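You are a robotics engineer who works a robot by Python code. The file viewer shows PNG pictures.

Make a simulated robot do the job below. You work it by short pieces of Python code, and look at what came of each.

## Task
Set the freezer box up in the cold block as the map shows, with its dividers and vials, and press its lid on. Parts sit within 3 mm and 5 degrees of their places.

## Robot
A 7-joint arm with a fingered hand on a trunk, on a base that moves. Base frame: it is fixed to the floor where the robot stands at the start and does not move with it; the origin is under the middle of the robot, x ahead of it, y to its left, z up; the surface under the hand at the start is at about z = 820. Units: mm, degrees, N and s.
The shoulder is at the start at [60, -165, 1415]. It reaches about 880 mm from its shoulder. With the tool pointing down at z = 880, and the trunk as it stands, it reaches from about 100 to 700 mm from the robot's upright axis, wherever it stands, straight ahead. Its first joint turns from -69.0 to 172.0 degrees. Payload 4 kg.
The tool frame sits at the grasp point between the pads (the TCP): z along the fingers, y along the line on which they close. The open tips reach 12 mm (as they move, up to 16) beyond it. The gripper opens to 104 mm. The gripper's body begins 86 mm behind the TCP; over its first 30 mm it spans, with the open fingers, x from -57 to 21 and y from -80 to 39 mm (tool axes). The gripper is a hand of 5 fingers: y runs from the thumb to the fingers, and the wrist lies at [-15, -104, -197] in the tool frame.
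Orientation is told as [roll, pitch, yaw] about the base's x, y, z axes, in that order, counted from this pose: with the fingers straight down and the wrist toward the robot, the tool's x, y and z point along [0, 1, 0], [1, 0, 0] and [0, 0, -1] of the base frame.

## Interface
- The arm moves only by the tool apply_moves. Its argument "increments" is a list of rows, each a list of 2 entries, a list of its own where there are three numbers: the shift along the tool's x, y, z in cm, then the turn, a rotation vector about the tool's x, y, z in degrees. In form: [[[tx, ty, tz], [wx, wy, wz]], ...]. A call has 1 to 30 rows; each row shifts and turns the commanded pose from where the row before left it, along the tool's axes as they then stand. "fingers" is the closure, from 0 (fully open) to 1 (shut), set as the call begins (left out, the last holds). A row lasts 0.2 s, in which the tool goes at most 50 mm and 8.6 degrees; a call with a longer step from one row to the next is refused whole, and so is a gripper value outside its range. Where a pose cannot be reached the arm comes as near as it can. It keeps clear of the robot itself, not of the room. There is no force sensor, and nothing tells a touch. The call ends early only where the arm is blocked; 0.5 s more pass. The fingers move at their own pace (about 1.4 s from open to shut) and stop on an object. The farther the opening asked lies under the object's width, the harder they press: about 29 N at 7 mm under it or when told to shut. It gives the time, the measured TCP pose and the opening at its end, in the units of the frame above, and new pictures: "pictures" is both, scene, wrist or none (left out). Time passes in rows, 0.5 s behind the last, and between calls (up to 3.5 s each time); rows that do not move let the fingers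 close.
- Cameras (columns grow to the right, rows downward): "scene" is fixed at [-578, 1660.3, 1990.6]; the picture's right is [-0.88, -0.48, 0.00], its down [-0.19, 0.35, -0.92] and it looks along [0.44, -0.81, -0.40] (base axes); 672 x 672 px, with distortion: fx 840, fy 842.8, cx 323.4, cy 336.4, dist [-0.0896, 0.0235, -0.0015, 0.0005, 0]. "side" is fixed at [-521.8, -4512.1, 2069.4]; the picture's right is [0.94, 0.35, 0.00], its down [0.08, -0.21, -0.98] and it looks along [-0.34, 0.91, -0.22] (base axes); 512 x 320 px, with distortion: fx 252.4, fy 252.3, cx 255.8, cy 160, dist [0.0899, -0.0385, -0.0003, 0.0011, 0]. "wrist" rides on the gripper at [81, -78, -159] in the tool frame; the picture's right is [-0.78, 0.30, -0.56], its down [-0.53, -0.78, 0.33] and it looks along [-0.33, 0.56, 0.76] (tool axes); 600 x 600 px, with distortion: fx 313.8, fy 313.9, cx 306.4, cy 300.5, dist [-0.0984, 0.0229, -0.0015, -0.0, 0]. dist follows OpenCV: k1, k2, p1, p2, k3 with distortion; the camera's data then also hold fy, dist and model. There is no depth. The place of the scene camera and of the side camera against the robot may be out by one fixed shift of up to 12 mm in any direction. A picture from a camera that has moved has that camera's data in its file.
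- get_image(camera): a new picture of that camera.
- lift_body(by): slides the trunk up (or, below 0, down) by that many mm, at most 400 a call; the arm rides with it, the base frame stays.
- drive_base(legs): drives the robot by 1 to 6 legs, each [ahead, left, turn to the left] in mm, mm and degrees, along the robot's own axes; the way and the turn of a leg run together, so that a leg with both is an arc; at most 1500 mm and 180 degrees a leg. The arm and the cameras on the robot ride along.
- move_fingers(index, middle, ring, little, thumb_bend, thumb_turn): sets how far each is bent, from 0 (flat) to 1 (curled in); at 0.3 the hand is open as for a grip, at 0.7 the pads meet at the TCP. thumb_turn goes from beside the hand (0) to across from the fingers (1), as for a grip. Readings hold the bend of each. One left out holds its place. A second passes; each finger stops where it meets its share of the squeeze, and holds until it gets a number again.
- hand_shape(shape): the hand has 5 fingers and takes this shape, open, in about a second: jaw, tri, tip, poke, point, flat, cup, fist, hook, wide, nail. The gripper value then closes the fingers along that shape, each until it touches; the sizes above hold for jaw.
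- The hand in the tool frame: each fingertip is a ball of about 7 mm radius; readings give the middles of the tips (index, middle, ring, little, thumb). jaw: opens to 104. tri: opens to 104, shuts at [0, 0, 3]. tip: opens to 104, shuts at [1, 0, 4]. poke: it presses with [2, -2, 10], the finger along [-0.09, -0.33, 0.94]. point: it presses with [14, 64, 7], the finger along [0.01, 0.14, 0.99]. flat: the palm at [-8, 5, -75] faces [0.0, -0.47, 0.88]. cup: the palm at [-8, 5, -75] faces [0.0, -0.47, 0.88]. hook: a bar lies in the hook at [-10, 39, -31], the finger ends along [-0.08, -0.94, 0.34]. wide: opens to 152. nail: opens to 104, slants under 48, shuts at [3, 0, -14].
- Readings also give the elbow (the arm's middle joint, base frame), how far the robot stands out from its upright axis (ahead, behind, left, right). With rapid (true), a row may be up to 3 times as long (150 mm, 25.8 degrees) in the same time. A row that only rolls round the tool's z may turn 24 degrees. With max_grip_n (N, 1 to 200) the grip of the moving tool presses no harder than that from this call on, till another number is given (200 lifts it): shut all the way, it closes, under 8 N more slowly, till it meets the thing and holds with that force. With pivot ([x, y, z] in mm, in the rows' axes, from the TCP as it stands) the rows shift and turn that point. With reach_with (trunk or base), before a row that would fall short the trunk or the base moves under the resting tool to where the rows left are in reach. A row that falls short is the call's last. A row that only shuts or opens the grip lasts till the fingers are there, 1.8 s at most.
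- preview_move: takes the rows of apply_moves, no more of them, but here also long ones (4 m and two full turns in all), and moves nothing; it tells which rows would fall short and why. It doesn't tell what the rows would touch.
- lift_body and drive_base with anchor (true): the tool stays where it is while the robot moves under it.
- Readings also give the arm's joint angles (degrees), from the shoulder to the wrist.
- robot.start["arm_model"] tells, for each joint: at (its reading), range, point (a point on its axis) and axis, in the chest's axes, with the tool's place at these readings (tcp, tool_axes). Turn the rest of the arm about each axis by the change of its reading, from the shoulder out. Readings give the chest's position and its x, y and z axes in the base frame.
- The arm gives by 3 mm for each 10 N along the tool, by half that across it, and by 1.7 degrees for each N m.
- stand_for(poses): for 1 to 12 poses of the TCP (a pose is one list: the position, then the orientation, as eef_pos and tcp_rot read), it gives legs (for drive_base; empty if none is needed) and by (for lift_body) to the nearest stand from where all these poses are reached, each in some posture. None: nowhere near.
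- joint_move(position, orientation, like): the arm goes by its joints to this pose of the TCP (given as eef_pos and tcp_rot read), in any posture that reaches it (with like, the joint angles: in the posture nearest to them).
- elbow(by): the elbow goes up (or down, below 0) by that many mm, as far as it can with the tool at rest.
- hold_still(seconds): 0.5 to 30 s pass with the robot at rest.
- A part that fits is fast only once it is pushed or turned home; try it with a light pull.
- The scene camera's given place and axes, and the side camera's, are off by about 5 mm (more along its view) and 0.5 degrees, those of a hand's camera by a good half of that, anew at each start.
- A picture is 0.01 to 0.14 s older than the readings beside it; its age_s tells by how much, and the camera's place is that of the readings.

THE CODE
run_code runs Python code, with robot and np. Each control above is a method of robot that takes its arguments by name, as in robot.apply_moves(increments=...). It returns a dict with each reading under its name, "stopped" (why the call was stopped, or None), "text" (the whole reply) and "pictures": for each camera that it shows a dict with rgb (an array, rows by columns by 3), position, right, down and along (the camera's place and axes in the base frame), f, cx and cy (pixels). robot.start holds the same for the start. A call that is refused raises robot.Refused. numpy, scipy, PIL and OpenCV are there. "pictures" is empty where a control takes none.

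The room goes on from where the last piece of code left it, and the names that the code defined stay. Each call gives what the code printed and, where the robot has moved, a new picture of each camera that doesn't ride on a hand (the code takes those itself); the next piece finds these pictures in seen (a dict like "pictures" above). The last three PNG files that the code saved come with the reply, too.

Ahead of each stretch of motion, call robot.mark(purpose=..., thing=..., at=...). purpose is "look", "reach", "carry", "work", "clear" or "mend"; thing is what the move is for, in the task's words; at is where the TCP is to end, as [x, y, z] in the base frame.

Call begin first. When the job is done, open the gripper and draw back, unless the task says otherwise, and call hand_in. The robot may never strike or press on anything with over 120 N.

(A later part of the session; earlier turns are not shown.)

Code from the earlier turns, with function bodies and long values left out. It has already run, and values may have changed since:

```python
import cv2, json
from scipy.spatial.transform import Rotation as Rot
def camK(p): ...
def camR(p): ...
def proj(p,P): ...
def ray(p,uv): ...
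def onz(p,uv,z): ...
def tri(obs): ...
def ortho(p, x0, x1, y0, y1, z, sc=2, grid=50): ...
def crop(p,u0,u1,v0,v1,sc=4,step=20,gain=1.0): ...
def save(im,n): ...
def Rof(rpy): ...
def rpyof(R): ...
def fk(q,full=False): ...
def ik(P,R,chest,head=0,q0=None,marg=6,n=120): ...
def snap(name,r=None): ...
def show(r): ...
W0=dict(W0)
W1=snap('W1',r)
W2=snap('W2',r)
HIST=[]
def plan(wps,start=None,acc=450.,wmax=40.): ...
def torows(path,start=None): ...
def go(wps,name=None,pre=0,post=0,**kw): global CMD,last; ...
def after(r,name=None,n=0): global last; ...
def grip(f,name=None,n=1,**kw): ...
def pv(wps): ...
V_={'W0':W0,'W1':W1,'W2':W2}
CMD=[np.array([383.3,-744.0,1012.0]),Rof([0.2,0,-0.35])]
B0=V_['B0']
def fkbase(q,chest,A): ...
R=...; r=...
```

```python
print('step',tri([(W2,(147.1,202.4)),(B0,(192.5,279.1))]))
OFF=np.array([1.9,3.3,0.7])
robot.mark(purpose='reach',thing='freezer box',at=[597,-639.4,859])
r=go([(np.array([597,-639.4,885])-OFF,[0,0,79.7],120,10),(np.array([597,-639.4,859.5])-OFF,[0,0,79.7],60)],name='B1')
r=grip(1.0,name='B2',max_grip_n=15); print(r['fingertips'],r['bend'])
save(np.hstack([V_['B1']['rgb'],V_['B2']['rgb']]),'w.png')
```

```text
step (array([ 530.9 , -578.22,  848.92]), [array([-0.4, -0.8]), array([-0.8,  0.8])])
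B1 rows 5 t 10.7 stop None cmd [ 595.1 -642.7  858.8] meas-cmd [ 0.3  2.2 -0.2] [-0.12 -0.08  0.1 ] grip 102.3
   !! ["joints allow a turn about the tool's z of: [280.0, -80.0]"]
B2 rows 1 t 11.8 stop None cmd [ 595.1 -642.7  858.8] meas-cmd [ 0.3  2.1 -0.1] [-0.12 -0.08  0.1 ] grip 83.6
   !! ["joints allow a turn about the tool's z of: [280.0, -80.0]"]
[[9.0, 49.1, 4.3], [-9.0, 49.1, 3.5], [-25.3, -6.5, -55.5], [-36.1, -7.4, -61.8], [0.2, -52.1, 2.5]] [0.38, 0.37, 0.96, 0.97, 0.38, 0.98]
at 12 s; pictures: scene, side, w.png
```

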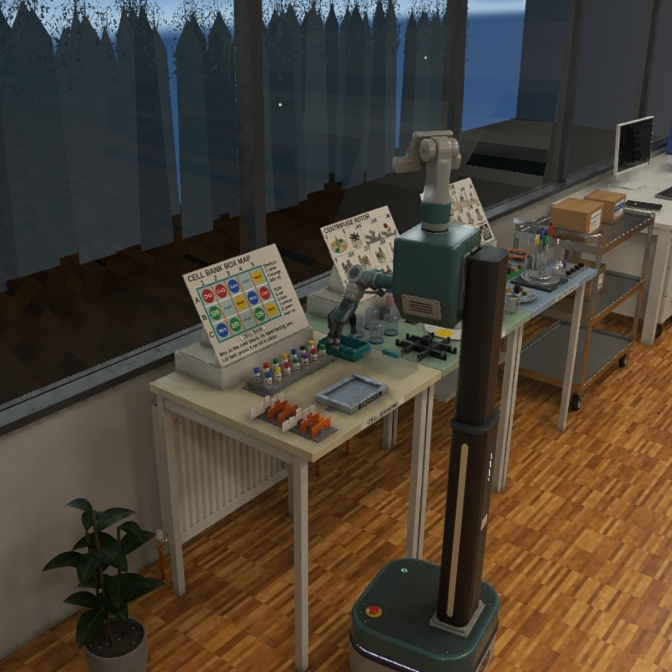

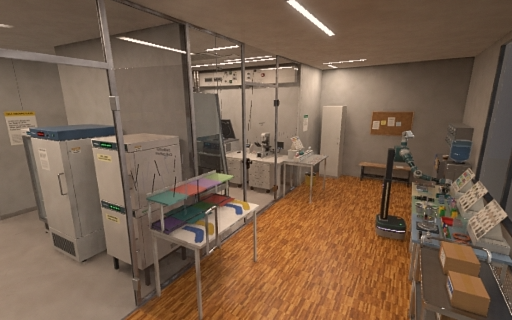

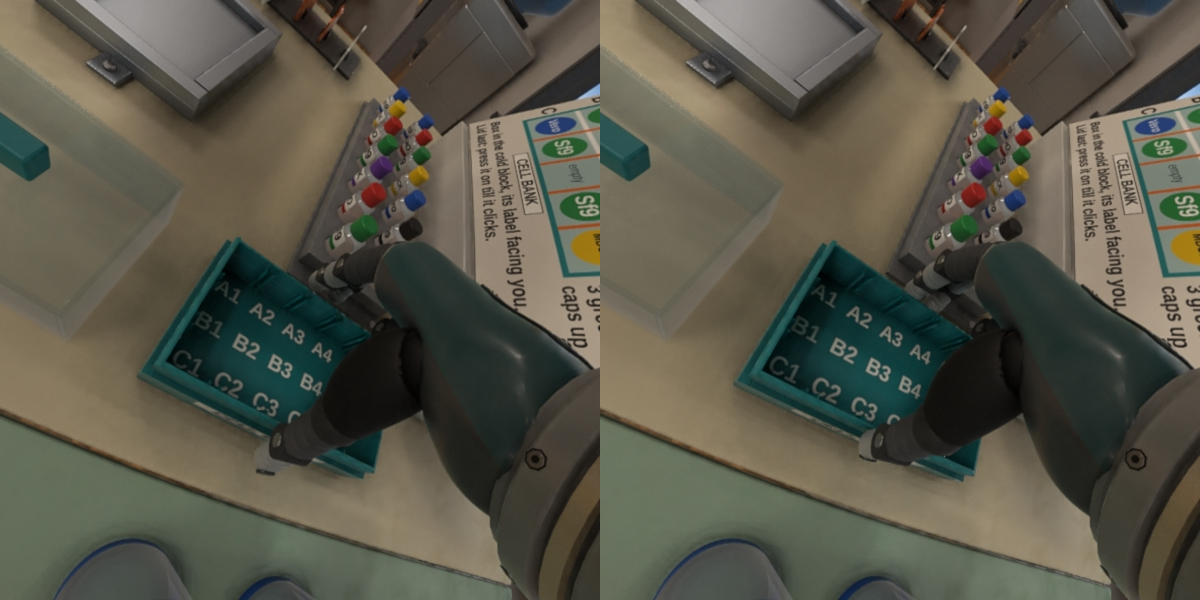

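```python
robot.mark(purpose='carry',thing='freezer box',at=[425,-366,868])
c=CMD[0]
OFF=np.array([1.0,2.5,0.2])
wp=[(c+[0,0,85],None,160,35),(np.array([440,-390,945])-OFF,[0,0,-5],200,40),(np.array([425.5,-366,905])-OFF,[0,0,-9.6],120)]
pv(wp)
r=go(wp,name='B3'); print(r['fingertips'],r['joint angles'])
save(cv2.resize(V_['B3']['rgb'],None,fx=1.8,fy=1.8,interpolation=cv2.INTER_CUBIC),'w.png')
```

```text
19 every row is in reach
fingertips at the last pose, as now bent (base frame): [[474.0, -366.0, 901.0], [471.0, -384.0, 901.0], [413.0, -390.0, 961.0], [410.0, -401.0, 968.0], [373.0, -358.0, 901.0]]
B3 rows 19 t 16.7 stop None cmd [ 424.5 -368.5  904.8] meas-cmd [-1.7  1.1 -1. ] [-0.02 -0.1   0.3 ] grip 83.3
   !! ["joints allow a turn about the tool's z of: [30.0, -310.0]"]
[[8.6, 48.1, 4.5], [-9.0, 49.1, 3.5], [-25.1, -3.2, -66.1], [-37.1, -5.7, -69.6], [-1.0, -51.8, 3.7]] [-25.2, 12.6, -20.6, 135.2, -18.1, -75.9, 32.9]
at 17 s; pictures: scene, side, w.png
```

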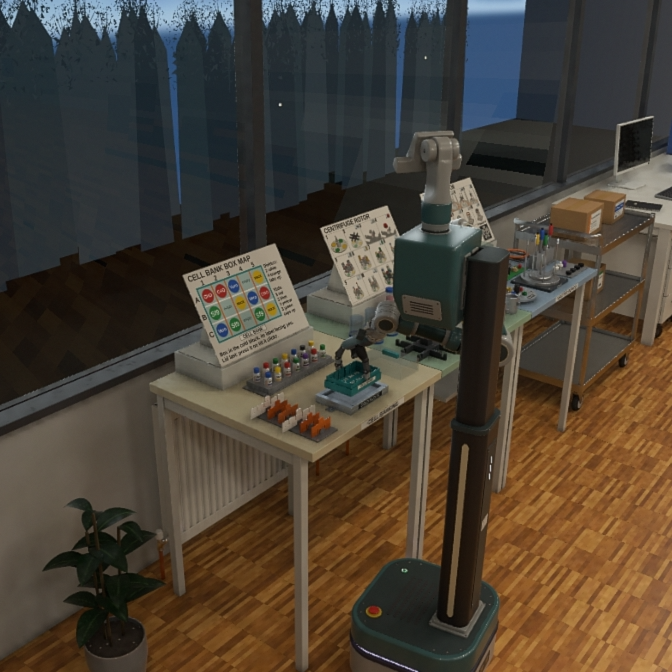

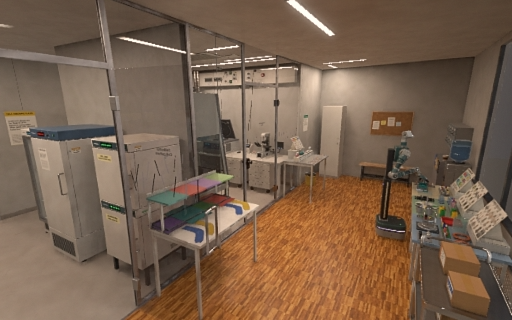

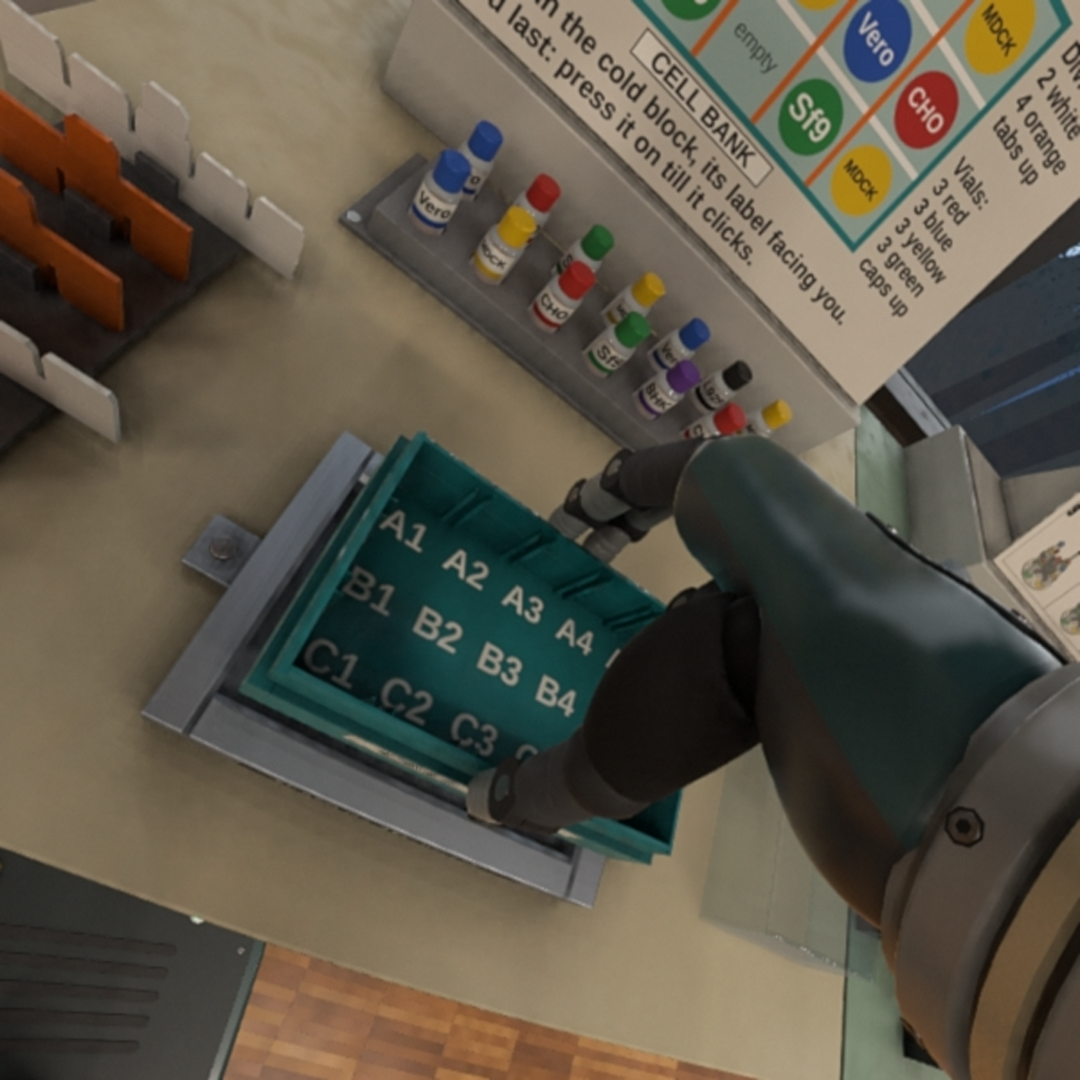

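```python
B3=V_['B3'];B1=V_['B1'];B2=V_['B2']
save(crop(B3,70,260,230,420,6,10,1.5),'c1.png')
save(crop(B3,230,400,400,520,6,10,1.5),'c2.png')
save(np.hstack([crop(B1,130,260,225,400,4,10,1.5),crop(B2,130,260,225,400,4,10,1.5)]),'c3.png')
```

```text
at 17 s; pictures: c1.png, c2.png, c3.png
```

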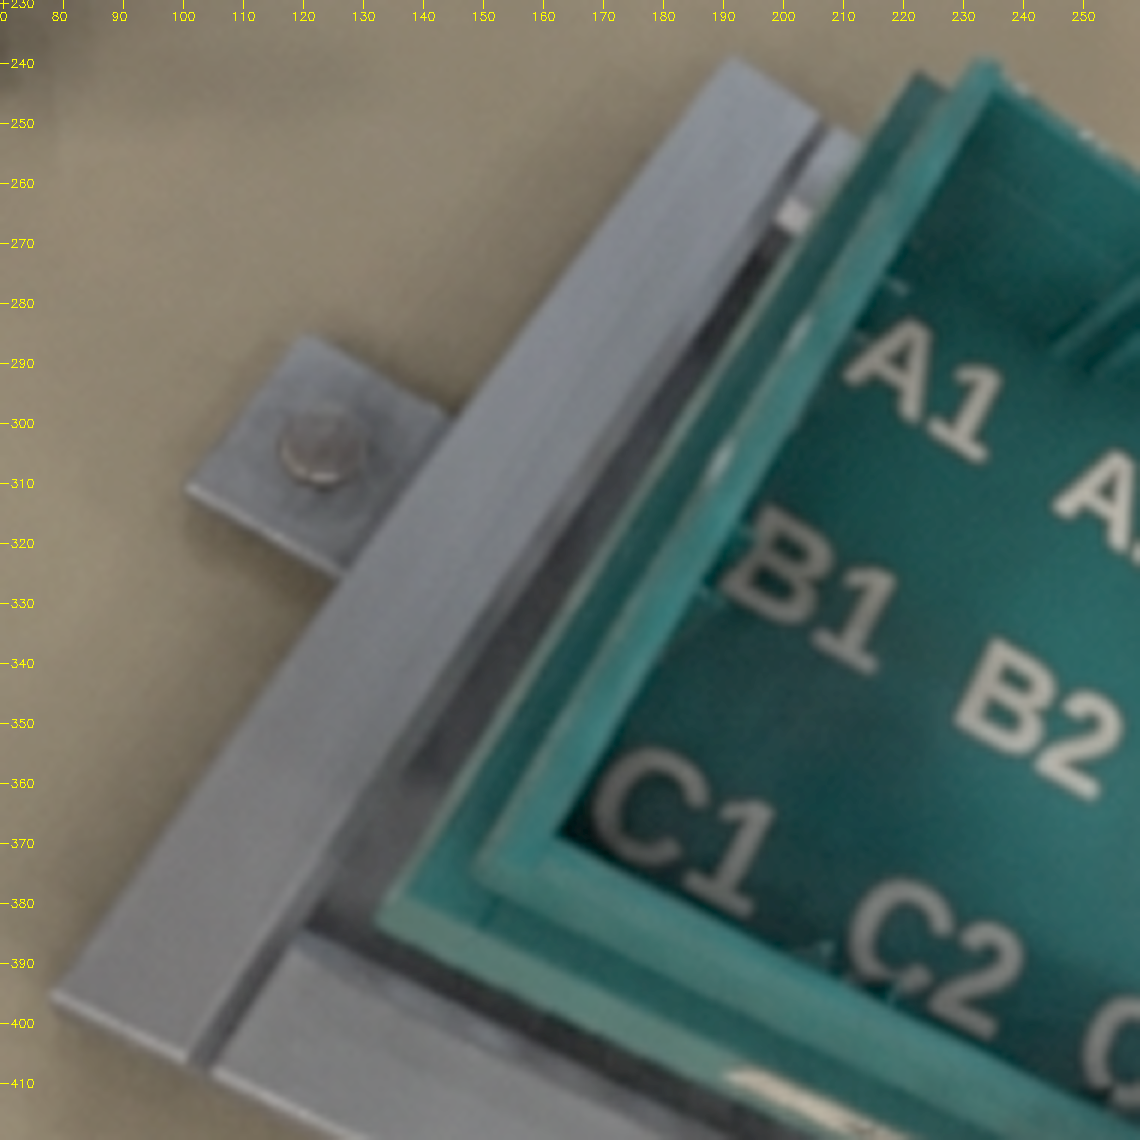

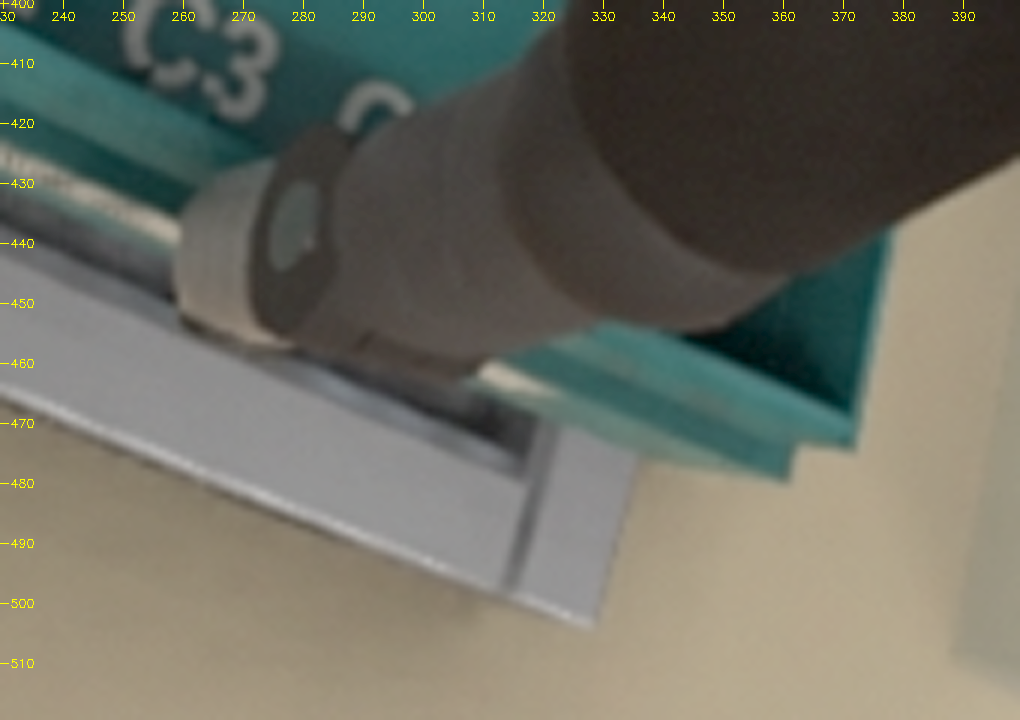

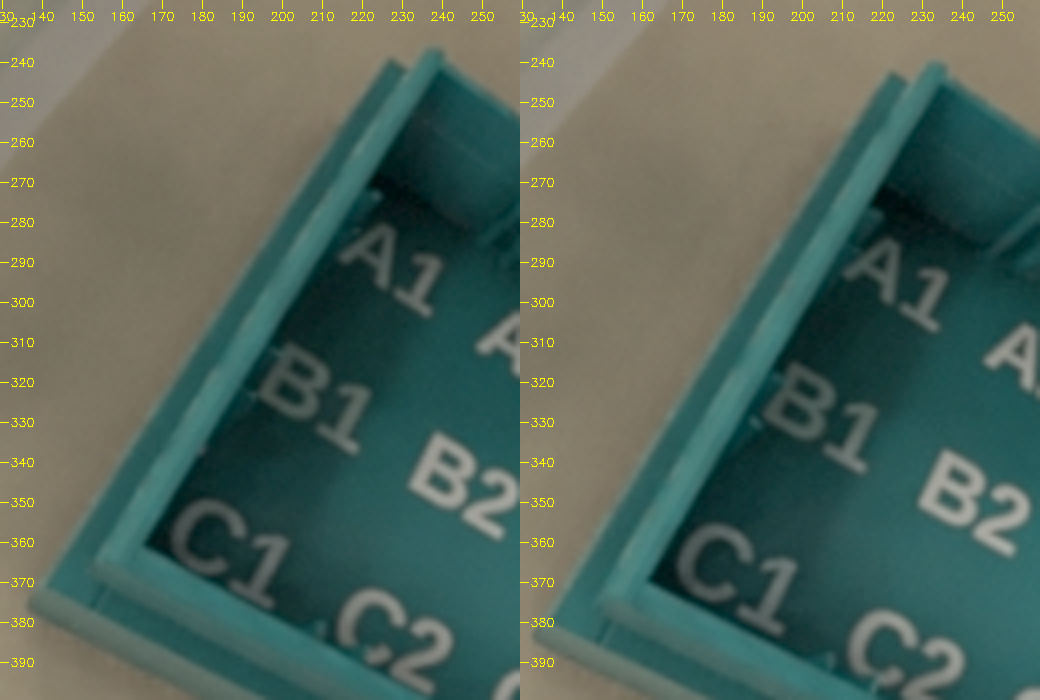

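```python
def rect3(c):
    # c: FL,NL,NR
    ctr=(c[0]+c[2])/2; e1=c[0]-c[1]; e2=c[1]-c[2]
    return ctr,np.linalg.norm(e1),np.linalg.norm(e2),np.degrees(np.arctan2(e1[1],e1[0])),np.degrees(np.arctan2(e2[1],e2[0]))-90
for z in (906,908,910): print('box top',rect3(onz(B3,[(233.7,239),(149.2,372.5),(372.8,469.5)],z)))
for z in (892,894,896): print('box step',rect3(onz(B3,[(222.5,241.5),(132.5,381.5),(361.5,480)],z)))
for z in (847,849,851): print('block',rect3(onz(B3,[(192,239),(77.8,395.3),(328.7,504)],z)))
print(tri([(W0,(188.3,342.8)),(B0,(34.1,54.5)),(B3,(328.7,504))]))
print(tri([(W0,(144.5,187.8)),(B0,(253.1,79.9)),(B3,(192,239))]))
print(tri([(W0,(65,241.5)),(B3,(77.8,395.3))]))
for n in ('B1','B2','B3'):
    p=V_[n];R=Rof(p['rot']); print(p['position']-R@[81,-78,-159]-p['cmd'],p['eef']-p['cmd'])
```

```text
box top (array([ 424.6 , -366.69,  906.  ]), np.float64(91.29344370711101), np.float64(144.41825947257908), np.float64(-9.627581389586659), np.float64(-7.184322620743245))
box top (array([ 423.78, -365.51,  908.  ]), np.float64(90.12972868216376), np.float64(142.57736387700763), np.float64(-9.627581389586625), np.float64(-7.184322620743259))
box top (array([ 422.95, -364.34,  910.  ]), np.float64(88.96601365721656), np.float64(140.7364682814362), np.float64(-9.62758138958662), np.float64(-7.184322620743231))
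box step (array([ 423.47, -367.08,  892.  ]), np.float64(99.81445484434116), np.float64(153.61700052427264), np.float64(-9.292781127119465), np.float64(-7.840930927466488))
box step (array([ 422.72, -365.99,  894.  ]), np.float64(98.6463512183103), np.float64(151.81925914891545), np.float64(-9.292781127119472), np.float64(-7.840930927466459))
box step (array([ 421.97, -364.91,  896.  ]), np.float64(97.47824759227939), np.float64(150.02151777355826), np.float64(-9.292781127119447), np.float64(-7.840930927466474))
block (array([ 424.13, -364.71,  847.  ]), np.float64(131.26671198410213), np.float64(187.95410414131499), np.float64(-9.824406143938539), np.float64(-9.55854104721189))
block (array([ 423.53, -363.87,  849.  ]), np.float64(130.05071650486082), np.float64(186.21298228729634), np.float64(-9.824406143938553), np.float64(-9.558541047211875))
block (array([ 422.94, -363.04,  851.  ]), np.float64(128.83472102561947), np.float64(184.4718604332776), np.float64(-9.824406143938543), np.float64(-9.558541047211875))
(array([ 343.71, -446.83,  847.74]), [array([-0.8, -0.5]), array([-0.2,  0.9]), array([1.2, 0.5])])
(array([ 504.41, -283.4 ,  849.  ]), [array([-0.6,  0.5]), array([-0.,  0.]), array([ 0.9, -1.2])])
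(array([ 375.35, -261.05,  846.25]), [array([-0.3,  0. ]), array([ 0.7, -0.2])])
[1.76 2.2  0.11] [ 0.3  2.2 -0.2]
[1.56 2.2  0.11] [ 0.3  2.1 -0.1]
[-0.64  1.61 -0.76] [-1.7  1.1 -1. ]
at 17 s; pictures: none, as the robot has not moved
```

```python
def frame(c,yaw):
    return np.array(c,float),Rot.from_euler('z',yaw,degrees=True).as_matrix()
def plane_im(p,o,eu,ev,u0,u1,v0,v1,sc=4,grid=10,gain=1.3,lab=True):
    # picture right = +u, up = +v
    us=u0+(np.arange(int((u1-u0)*sc))+.5)/sc; vs=v1-(np.arange(int((v1-v0)*sc))+.5)/sc
    U,Vv=np.meshgrid(us,vs); P=np.array(o)+U.ravel()[:,None]*np.array(eu)+Vv.ravel()[:,None]*np.array(ev)
    uv=proj(p,P).astype(np.float32).reshape(U.shape+(2,))
    im=cv2.remap(p['rgb'],uv[...,0],uv[...,1],cv2.INTER_CUBIC)
    if gain!=1: im=np.clip(255*(im/255.)**(1/gain),0,255).astype(np.uint8)
    if grid:
        for u in np.arange(np.ceil(u0/grid)*grid,u1,grid):
            x=int((u-u0)*sc)
            if lab: cv2.line(im,(x,0),(x,6),(255,255,0),1); cv2.putText(im,str(int(u)),(x-10,17),0,.35,(255,255,0),1)
            for v in np.arange(np.ceil(v0/grid)*grid,v1,grid):
                y=int((v1-v)*sc); cv2.circle(im,(x,min(y,im.shape[0]-1)),1,(255,0,255),-1)
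        if lab:
            for v in np.arange(np.ceil(v0/grid)*grid,v1,grid):
                y=int((v1-v)*sc); cv2.line(im,(0,y),(6,y),(255,255,0),1); cv2.putText(im,str(int(v)),(8,y+4),0,.35,(255,255,0),1)
    return im
def axes(yaw):
    a=np.radians(yaw); return np.array([np.sin(a),-np.cos(a),0]),np.array([np.cos(a),np.sin(a),0])  # right, ahead
EU,EV=axes(-9.6)
save(plane_im(B3,[423.6,-364,893],EU,EV,-100,100,-70,70,6),'c1.png')
save(plane_im(B3,[423.6,-364,848.5],EU,EV,-100,100,-70,70,6),'c2.png')
save(plane_im(B3,[423.6,-364,873.5],EU,EV,-100,100,-70,70,6),'c3.png')
```

```text
at 17 s; pictures: c1.png, c2.png, c3.png
```

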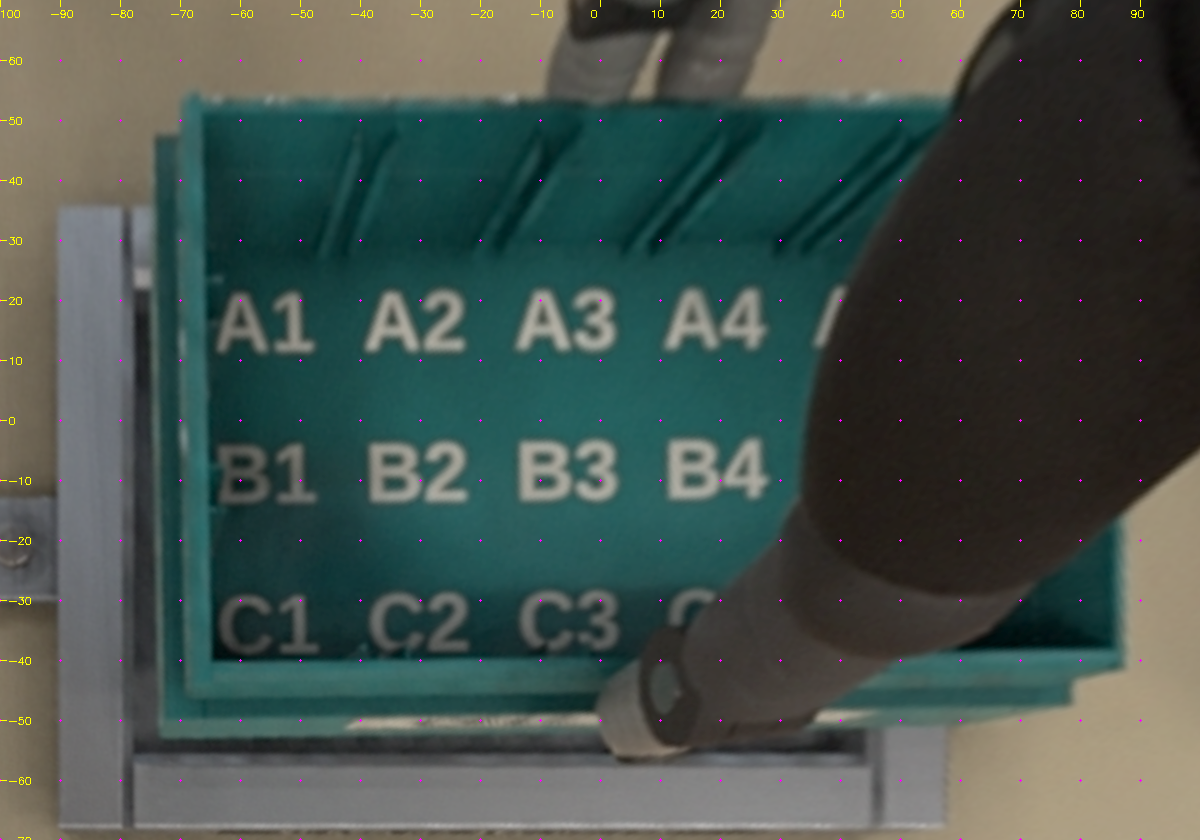

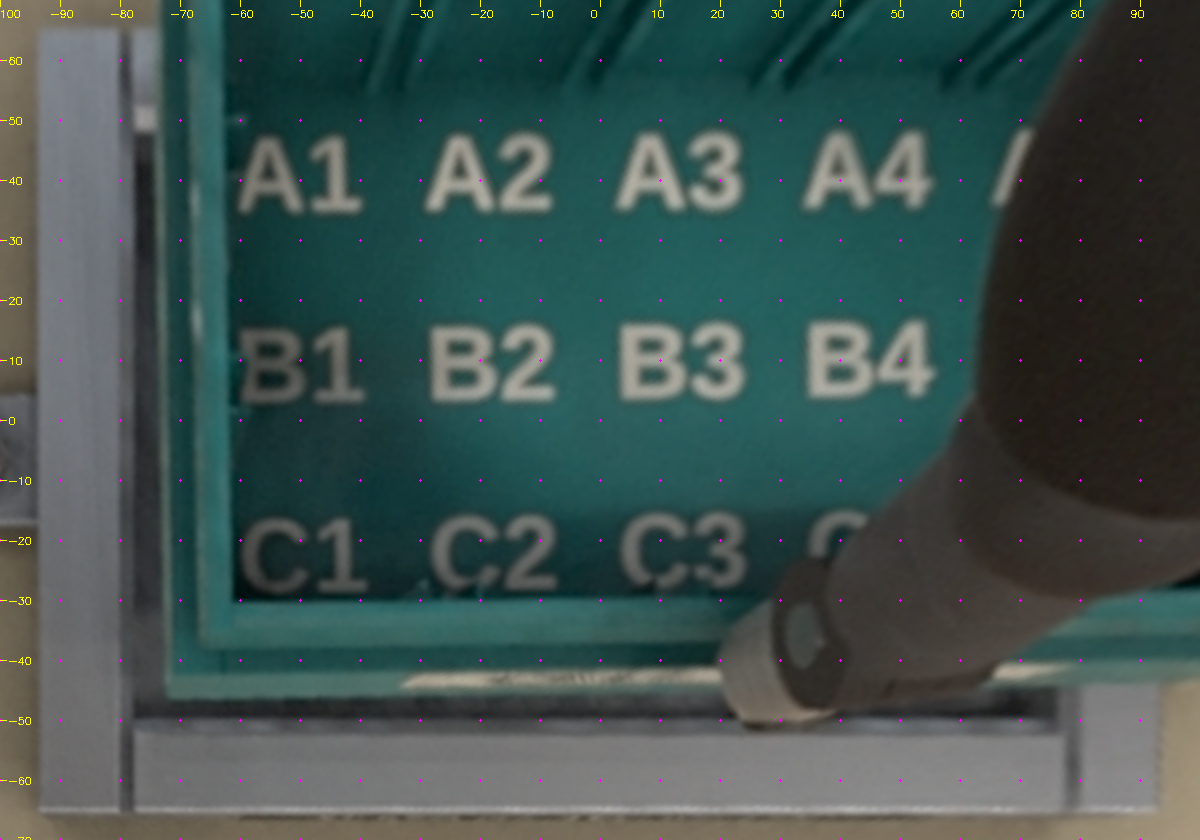

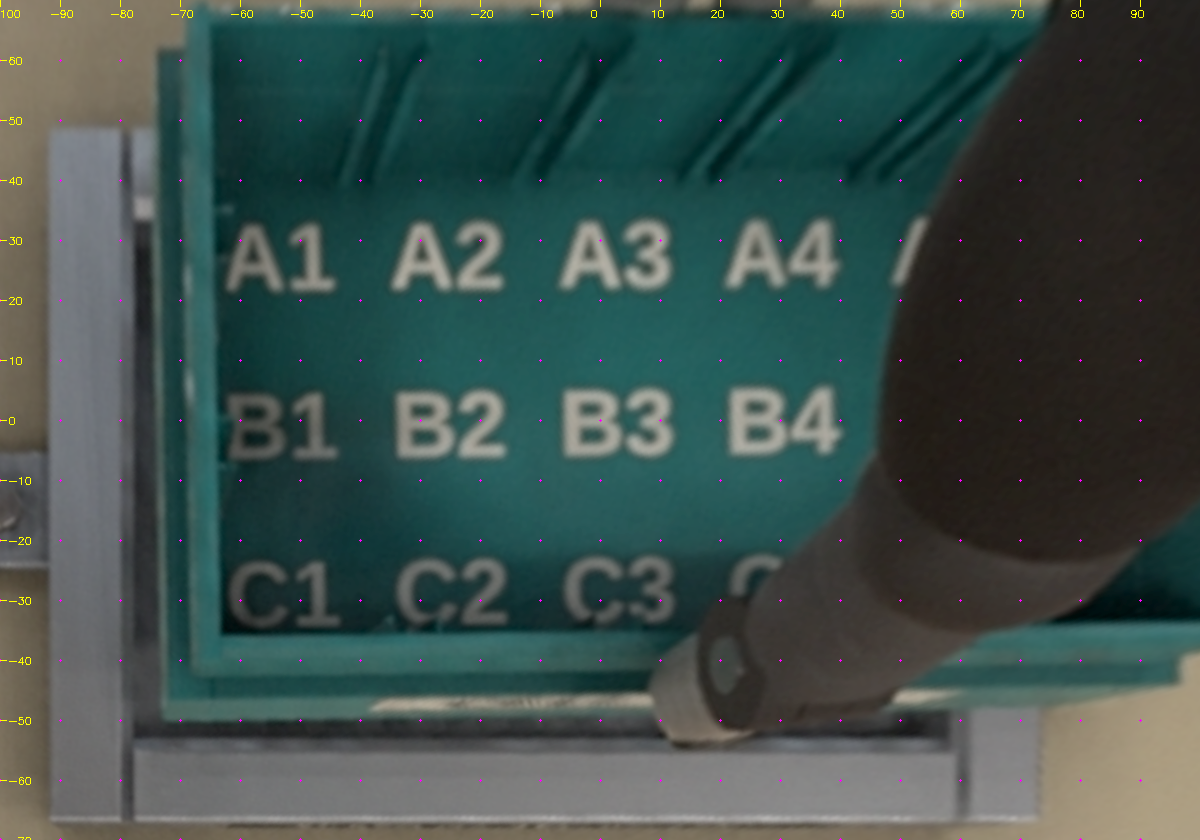

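```python
c=CMD[0]+(-2.4*EU+0.4*EV)
r=go([(c+[0,0,-12],[0,0,-10.25],60,5),(c+[0,0,-35.3],[0,0,-10.25],35)],name='B4'); print(r['fingertips'])
B4=V_['B4']
save(plane_im(B4,[423.6,-364,858.5],EU,EV,-100,100,-70,70,6),'c1.png')
save(plane_im(B4,[423.6,-364,838.5],EU,EV,-100,100,-70,70,6),'c2.png')
```

```text
B4 rows 5 t 18.0 stop None cmd [ 425.29 -366.2   869.5 ] meas-cmd [-0.59  1.4   1.4 ] [ 0.08 -0.12  0.25] grip 83.2
   !! ["joints allow a turn about the tool's z of: [30.0, -310.0]"]
[[8.6, 48.1, 4.5], [-9.0, 49.1, 3.5], [-25.1, -3.2, -66.1], [-37.1, -5.7, -69.6], [-1.0, -51.8, 3.7]]
at 18 s; pictures: scene, side, c1.png, c2.png
```

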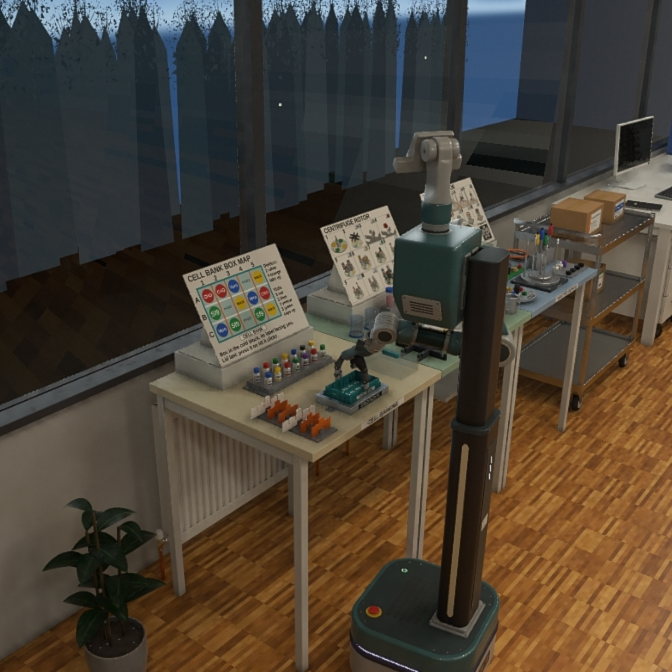

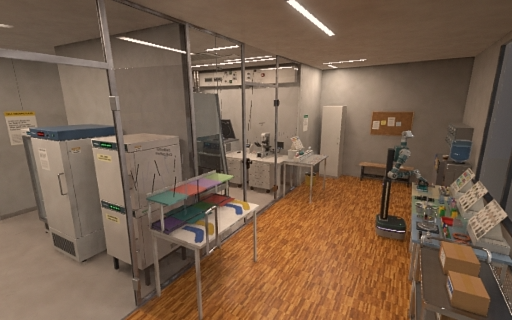

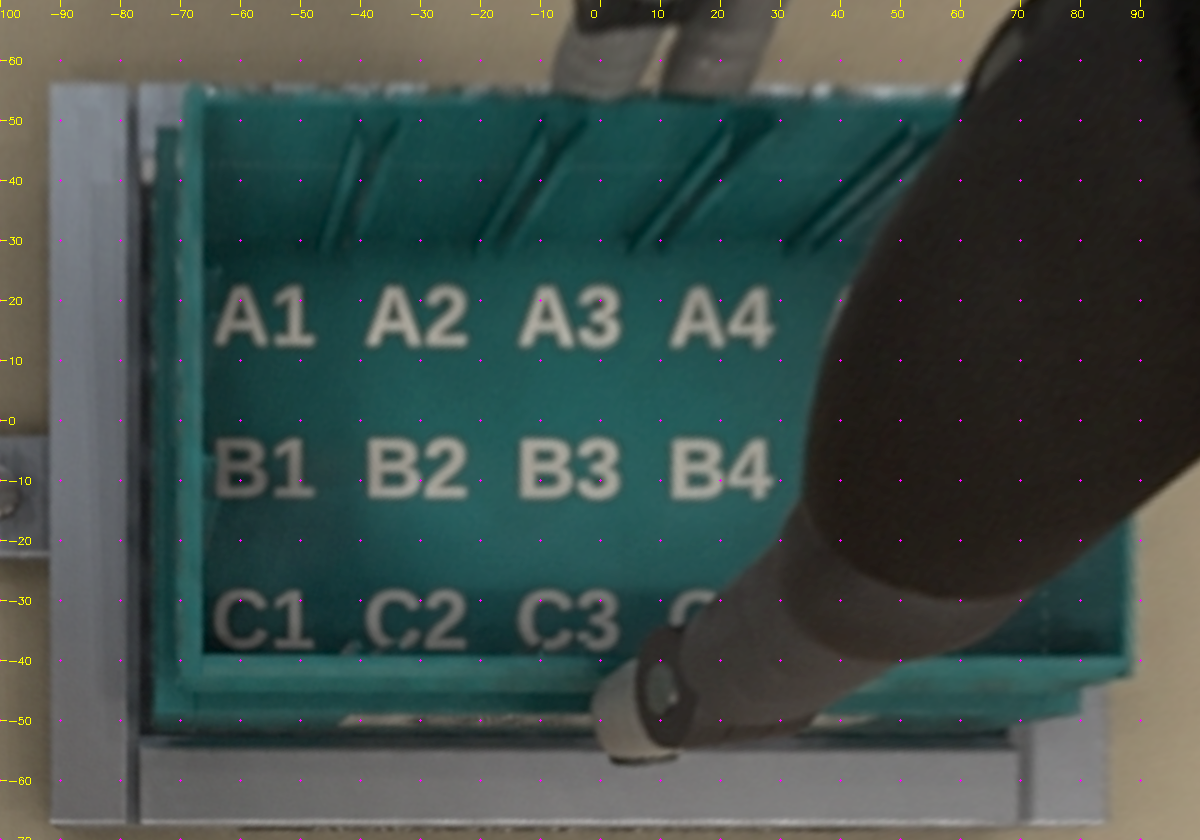

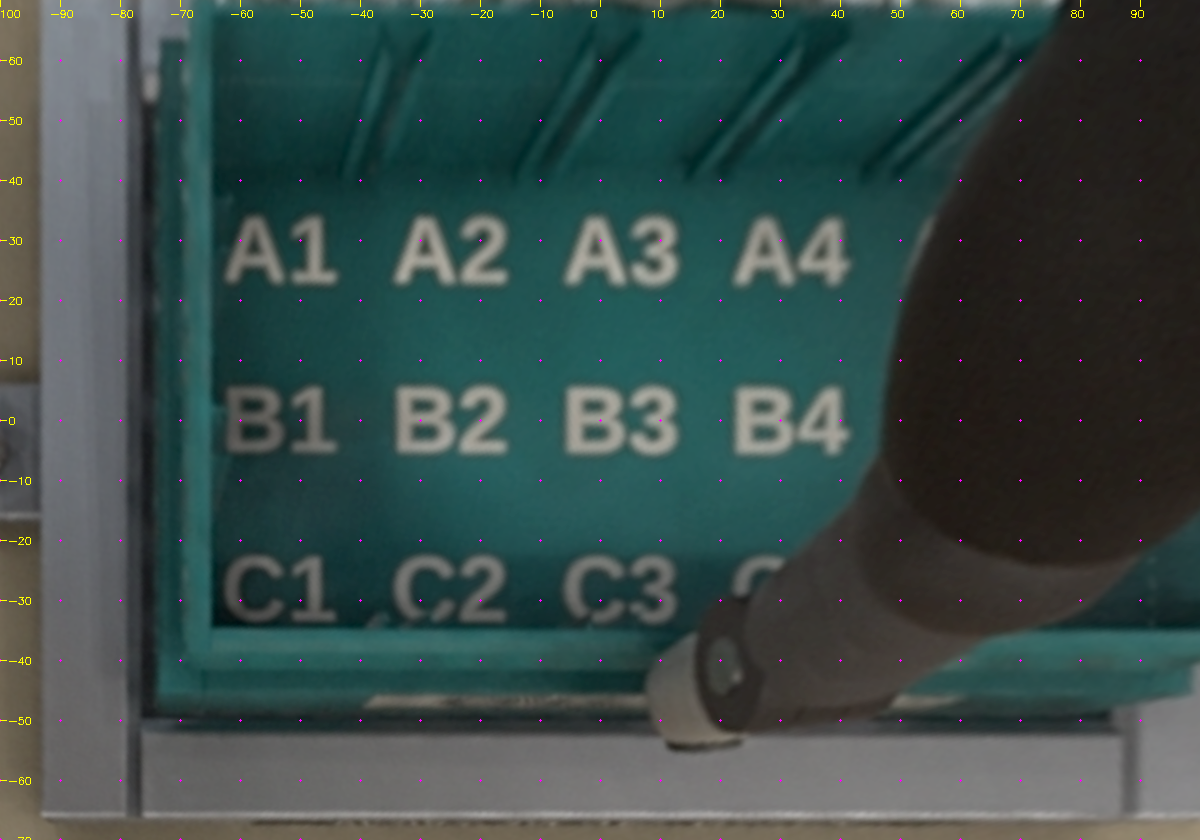

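```python
save(crop(B3,0,190,0,260,4,10,1.3),'c1.png')
save(crop(W0,0,160,50,200,7,10,1.3),'c2.png')
save(crop(B0,190,350,0,120,7,10,1.3),'c3.png')
R=Rof(B4['rot']); print(B4['position']-R@[81,-78,-159]-B4['cmd'])
```

```text
[-1.42  0.01  1.7 ]
at 18 s; pictures: c1.png, c2.png, c3.png
```

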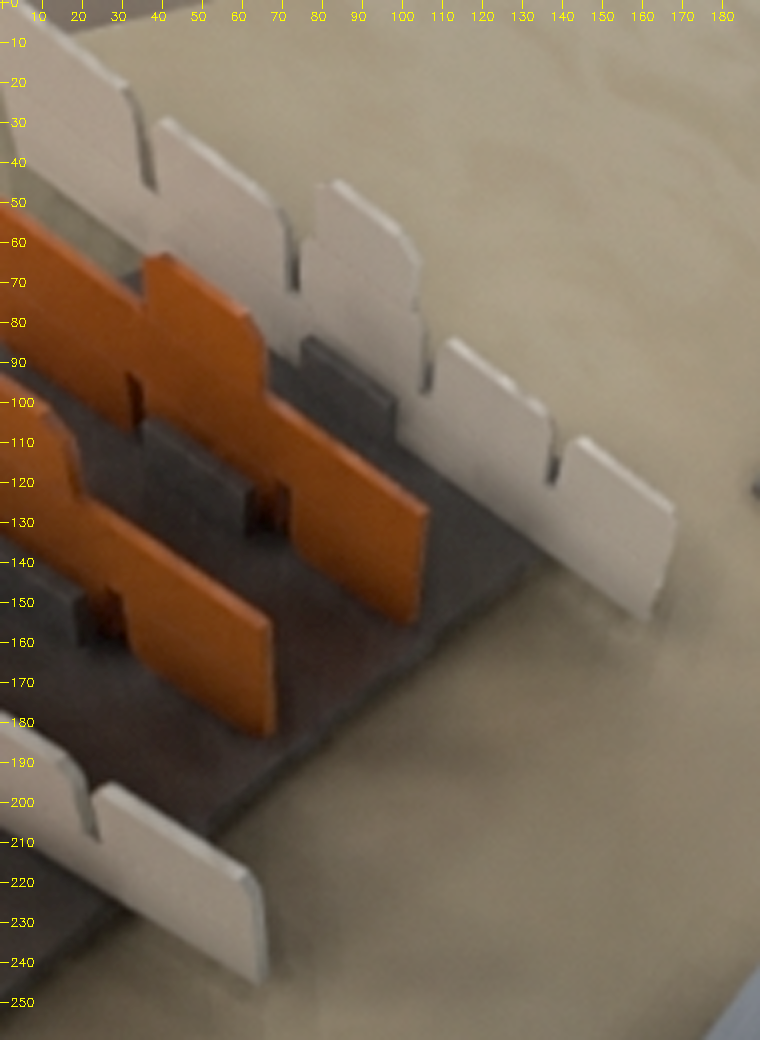

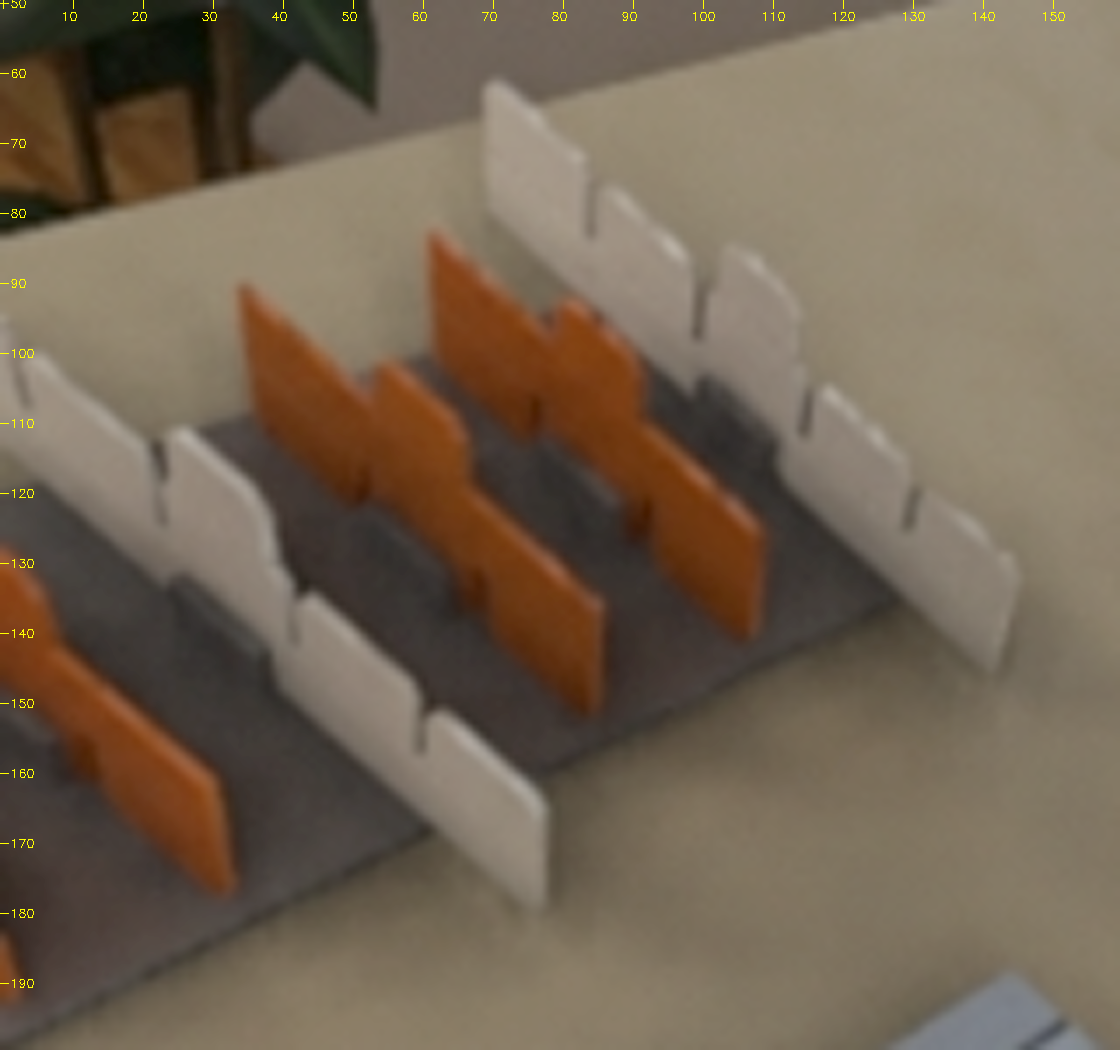

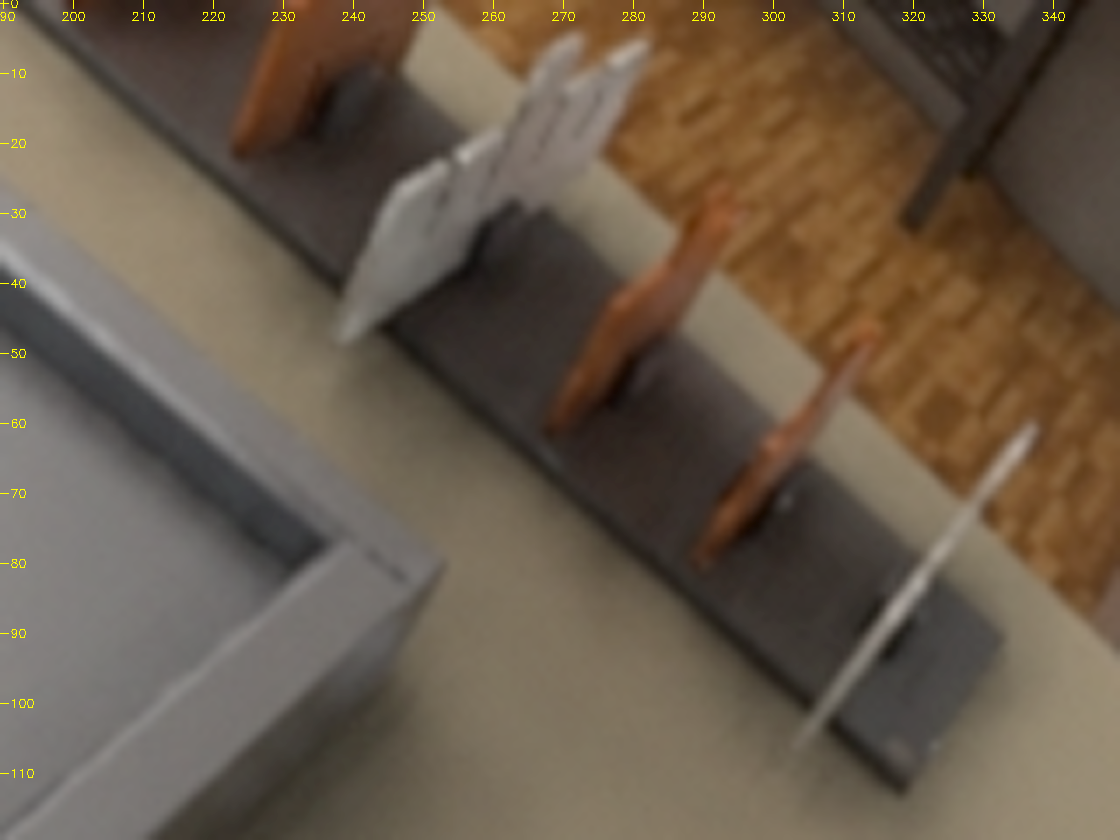

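```python
O=np.array([423.6,-364.0,0])
def T(P):
    P=np.array(P); d=P-O; return np.stack([d@EU,d@EV,P[...,2]],-1)
def Bs(u,v,z): return O+u*EU+v*EV+np.array([0,0,z])
def tt(n,obs):
    X,res=tri(obs); print(n,T(X),np.array(res).tolist()); return T(X)
tt('w far BR',[(B3,(161.5,155)),(W0,(141.5,146)),(B0,(303,106.5))])
tt('w far TR',[(B3,(168.5,127)),(W0,(145,129.5))])
tt('o4 BR',[(B3,(103,156)),(W0,(107,141)),(B0,(290,81.5))])
tt('o4 TR',[(B3,(106.5,127)),(W0,(109,124))])
tt('o3 BR',[(B3,(67,184)),(W0,(84,152)),(B0,(268,62.5))])
tt('o3 TR',[(B3,(67.5,155)),(W0,(86,135)),(B0,(278,41.5))])
tt('w near BR',[(B3,(65,246)),(W0,(77,179.5)),(B0,(238.5,49))])
tt('w near TR',[(B3,(63.5,217.5)),(W0,(77.5,162.5)),(B0,(246.5,25.5))])
tt('o2 BR',[(W0,(32.5,177.5)),(B0,(223.5,22))])
```

```text
w far BR [-158.69  134.31  830.62] [[0.9, -1.0], [-0.4, -0.2], [-0.7, 0.3]]
w far TR [-164.01  142.68  854.52] [[0.1, -1.3], [-0.1, 0.7]]
o4 BR [-188.89   96.75  830.58] [[0.5, -2.2], [-0.2, 0.0], [-1.0, 0.2]]
o4 TR [-188.6    96.77  861.92] [[0.3, -2.5], [-0.3, 1.3]]
o3 BR [-188.89   56.08  830.47] [[0.1, -1.4], [0.0, 0.0], [-0.6, 0.1]]
o3 TR [-186.14   55.15  865.15] [[0.9, -2.3], [-0.5, 0.7], [-0.3, 0.1]]
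w near BR [-159.56   16.16  830.57] [[0.8, -3.4], [-0.2, -0.1], [-1.7, -0.0]]
w near TR [-158.38   15.63  865.31] [[1.0, -1.0], [-0.5, 0.5], [0.1, -0.1]]
o2 BR [-188.34  -23.17  832.18] [[0.1, -0.7], [-0.6, 0.1]]
at 18 s; pictures: none, as the robot has not moved
```

```python
m1=tri([(W0,(247.2,34.2)),(B0,(477.4,150.3))]);m2=tri([(W0,(362.2,156.2)),(B0,(487.4,302.6)),(B3,(473.7,139.8))]);m3=tri([(W0,(436.8,80.5)),(B3,(595,12))])
print(m1,m2,m3,sep='\n')
MO=m2[0]; MU=EU.copy(); d=m3[0]-m2[0]; d-=MU*(d@MU); MV=d/np.linalg.norm(d); print(T(MO),MV,np.linalg.norm(d))
ims=[cv2.resize(plane_im(V_[n],MO,MU,MV,-300,110,-90,200,1,0),None,fx=1,fy=1) for n in ('W0','W1','W2','B0','B1','B3')]
save(np.vstack([np.hstack(ims[:3]),np.hstack(ims[3:])]),'c1.png')
```

```text
(array([ 819.9 , -247.96,  960.27]), [array([-0.2,  0.2]), array([ 0.3, -0.1])])
(array([ 772.74, -533.24,  958.86]), [array([-0.7,  0.7]), array([-0.1,  0.5]), array([ 1. , -1.3])])
(array([ 861.28, -548.25, 1112.59]), [array([-0.1,  0.5]), array([ 0.4, -0.9])])
[108.64 372.48 958.86] [ 0.5  -0.08  0.86] 178.0413351456403
at 18 s; pictures: c1.png
```

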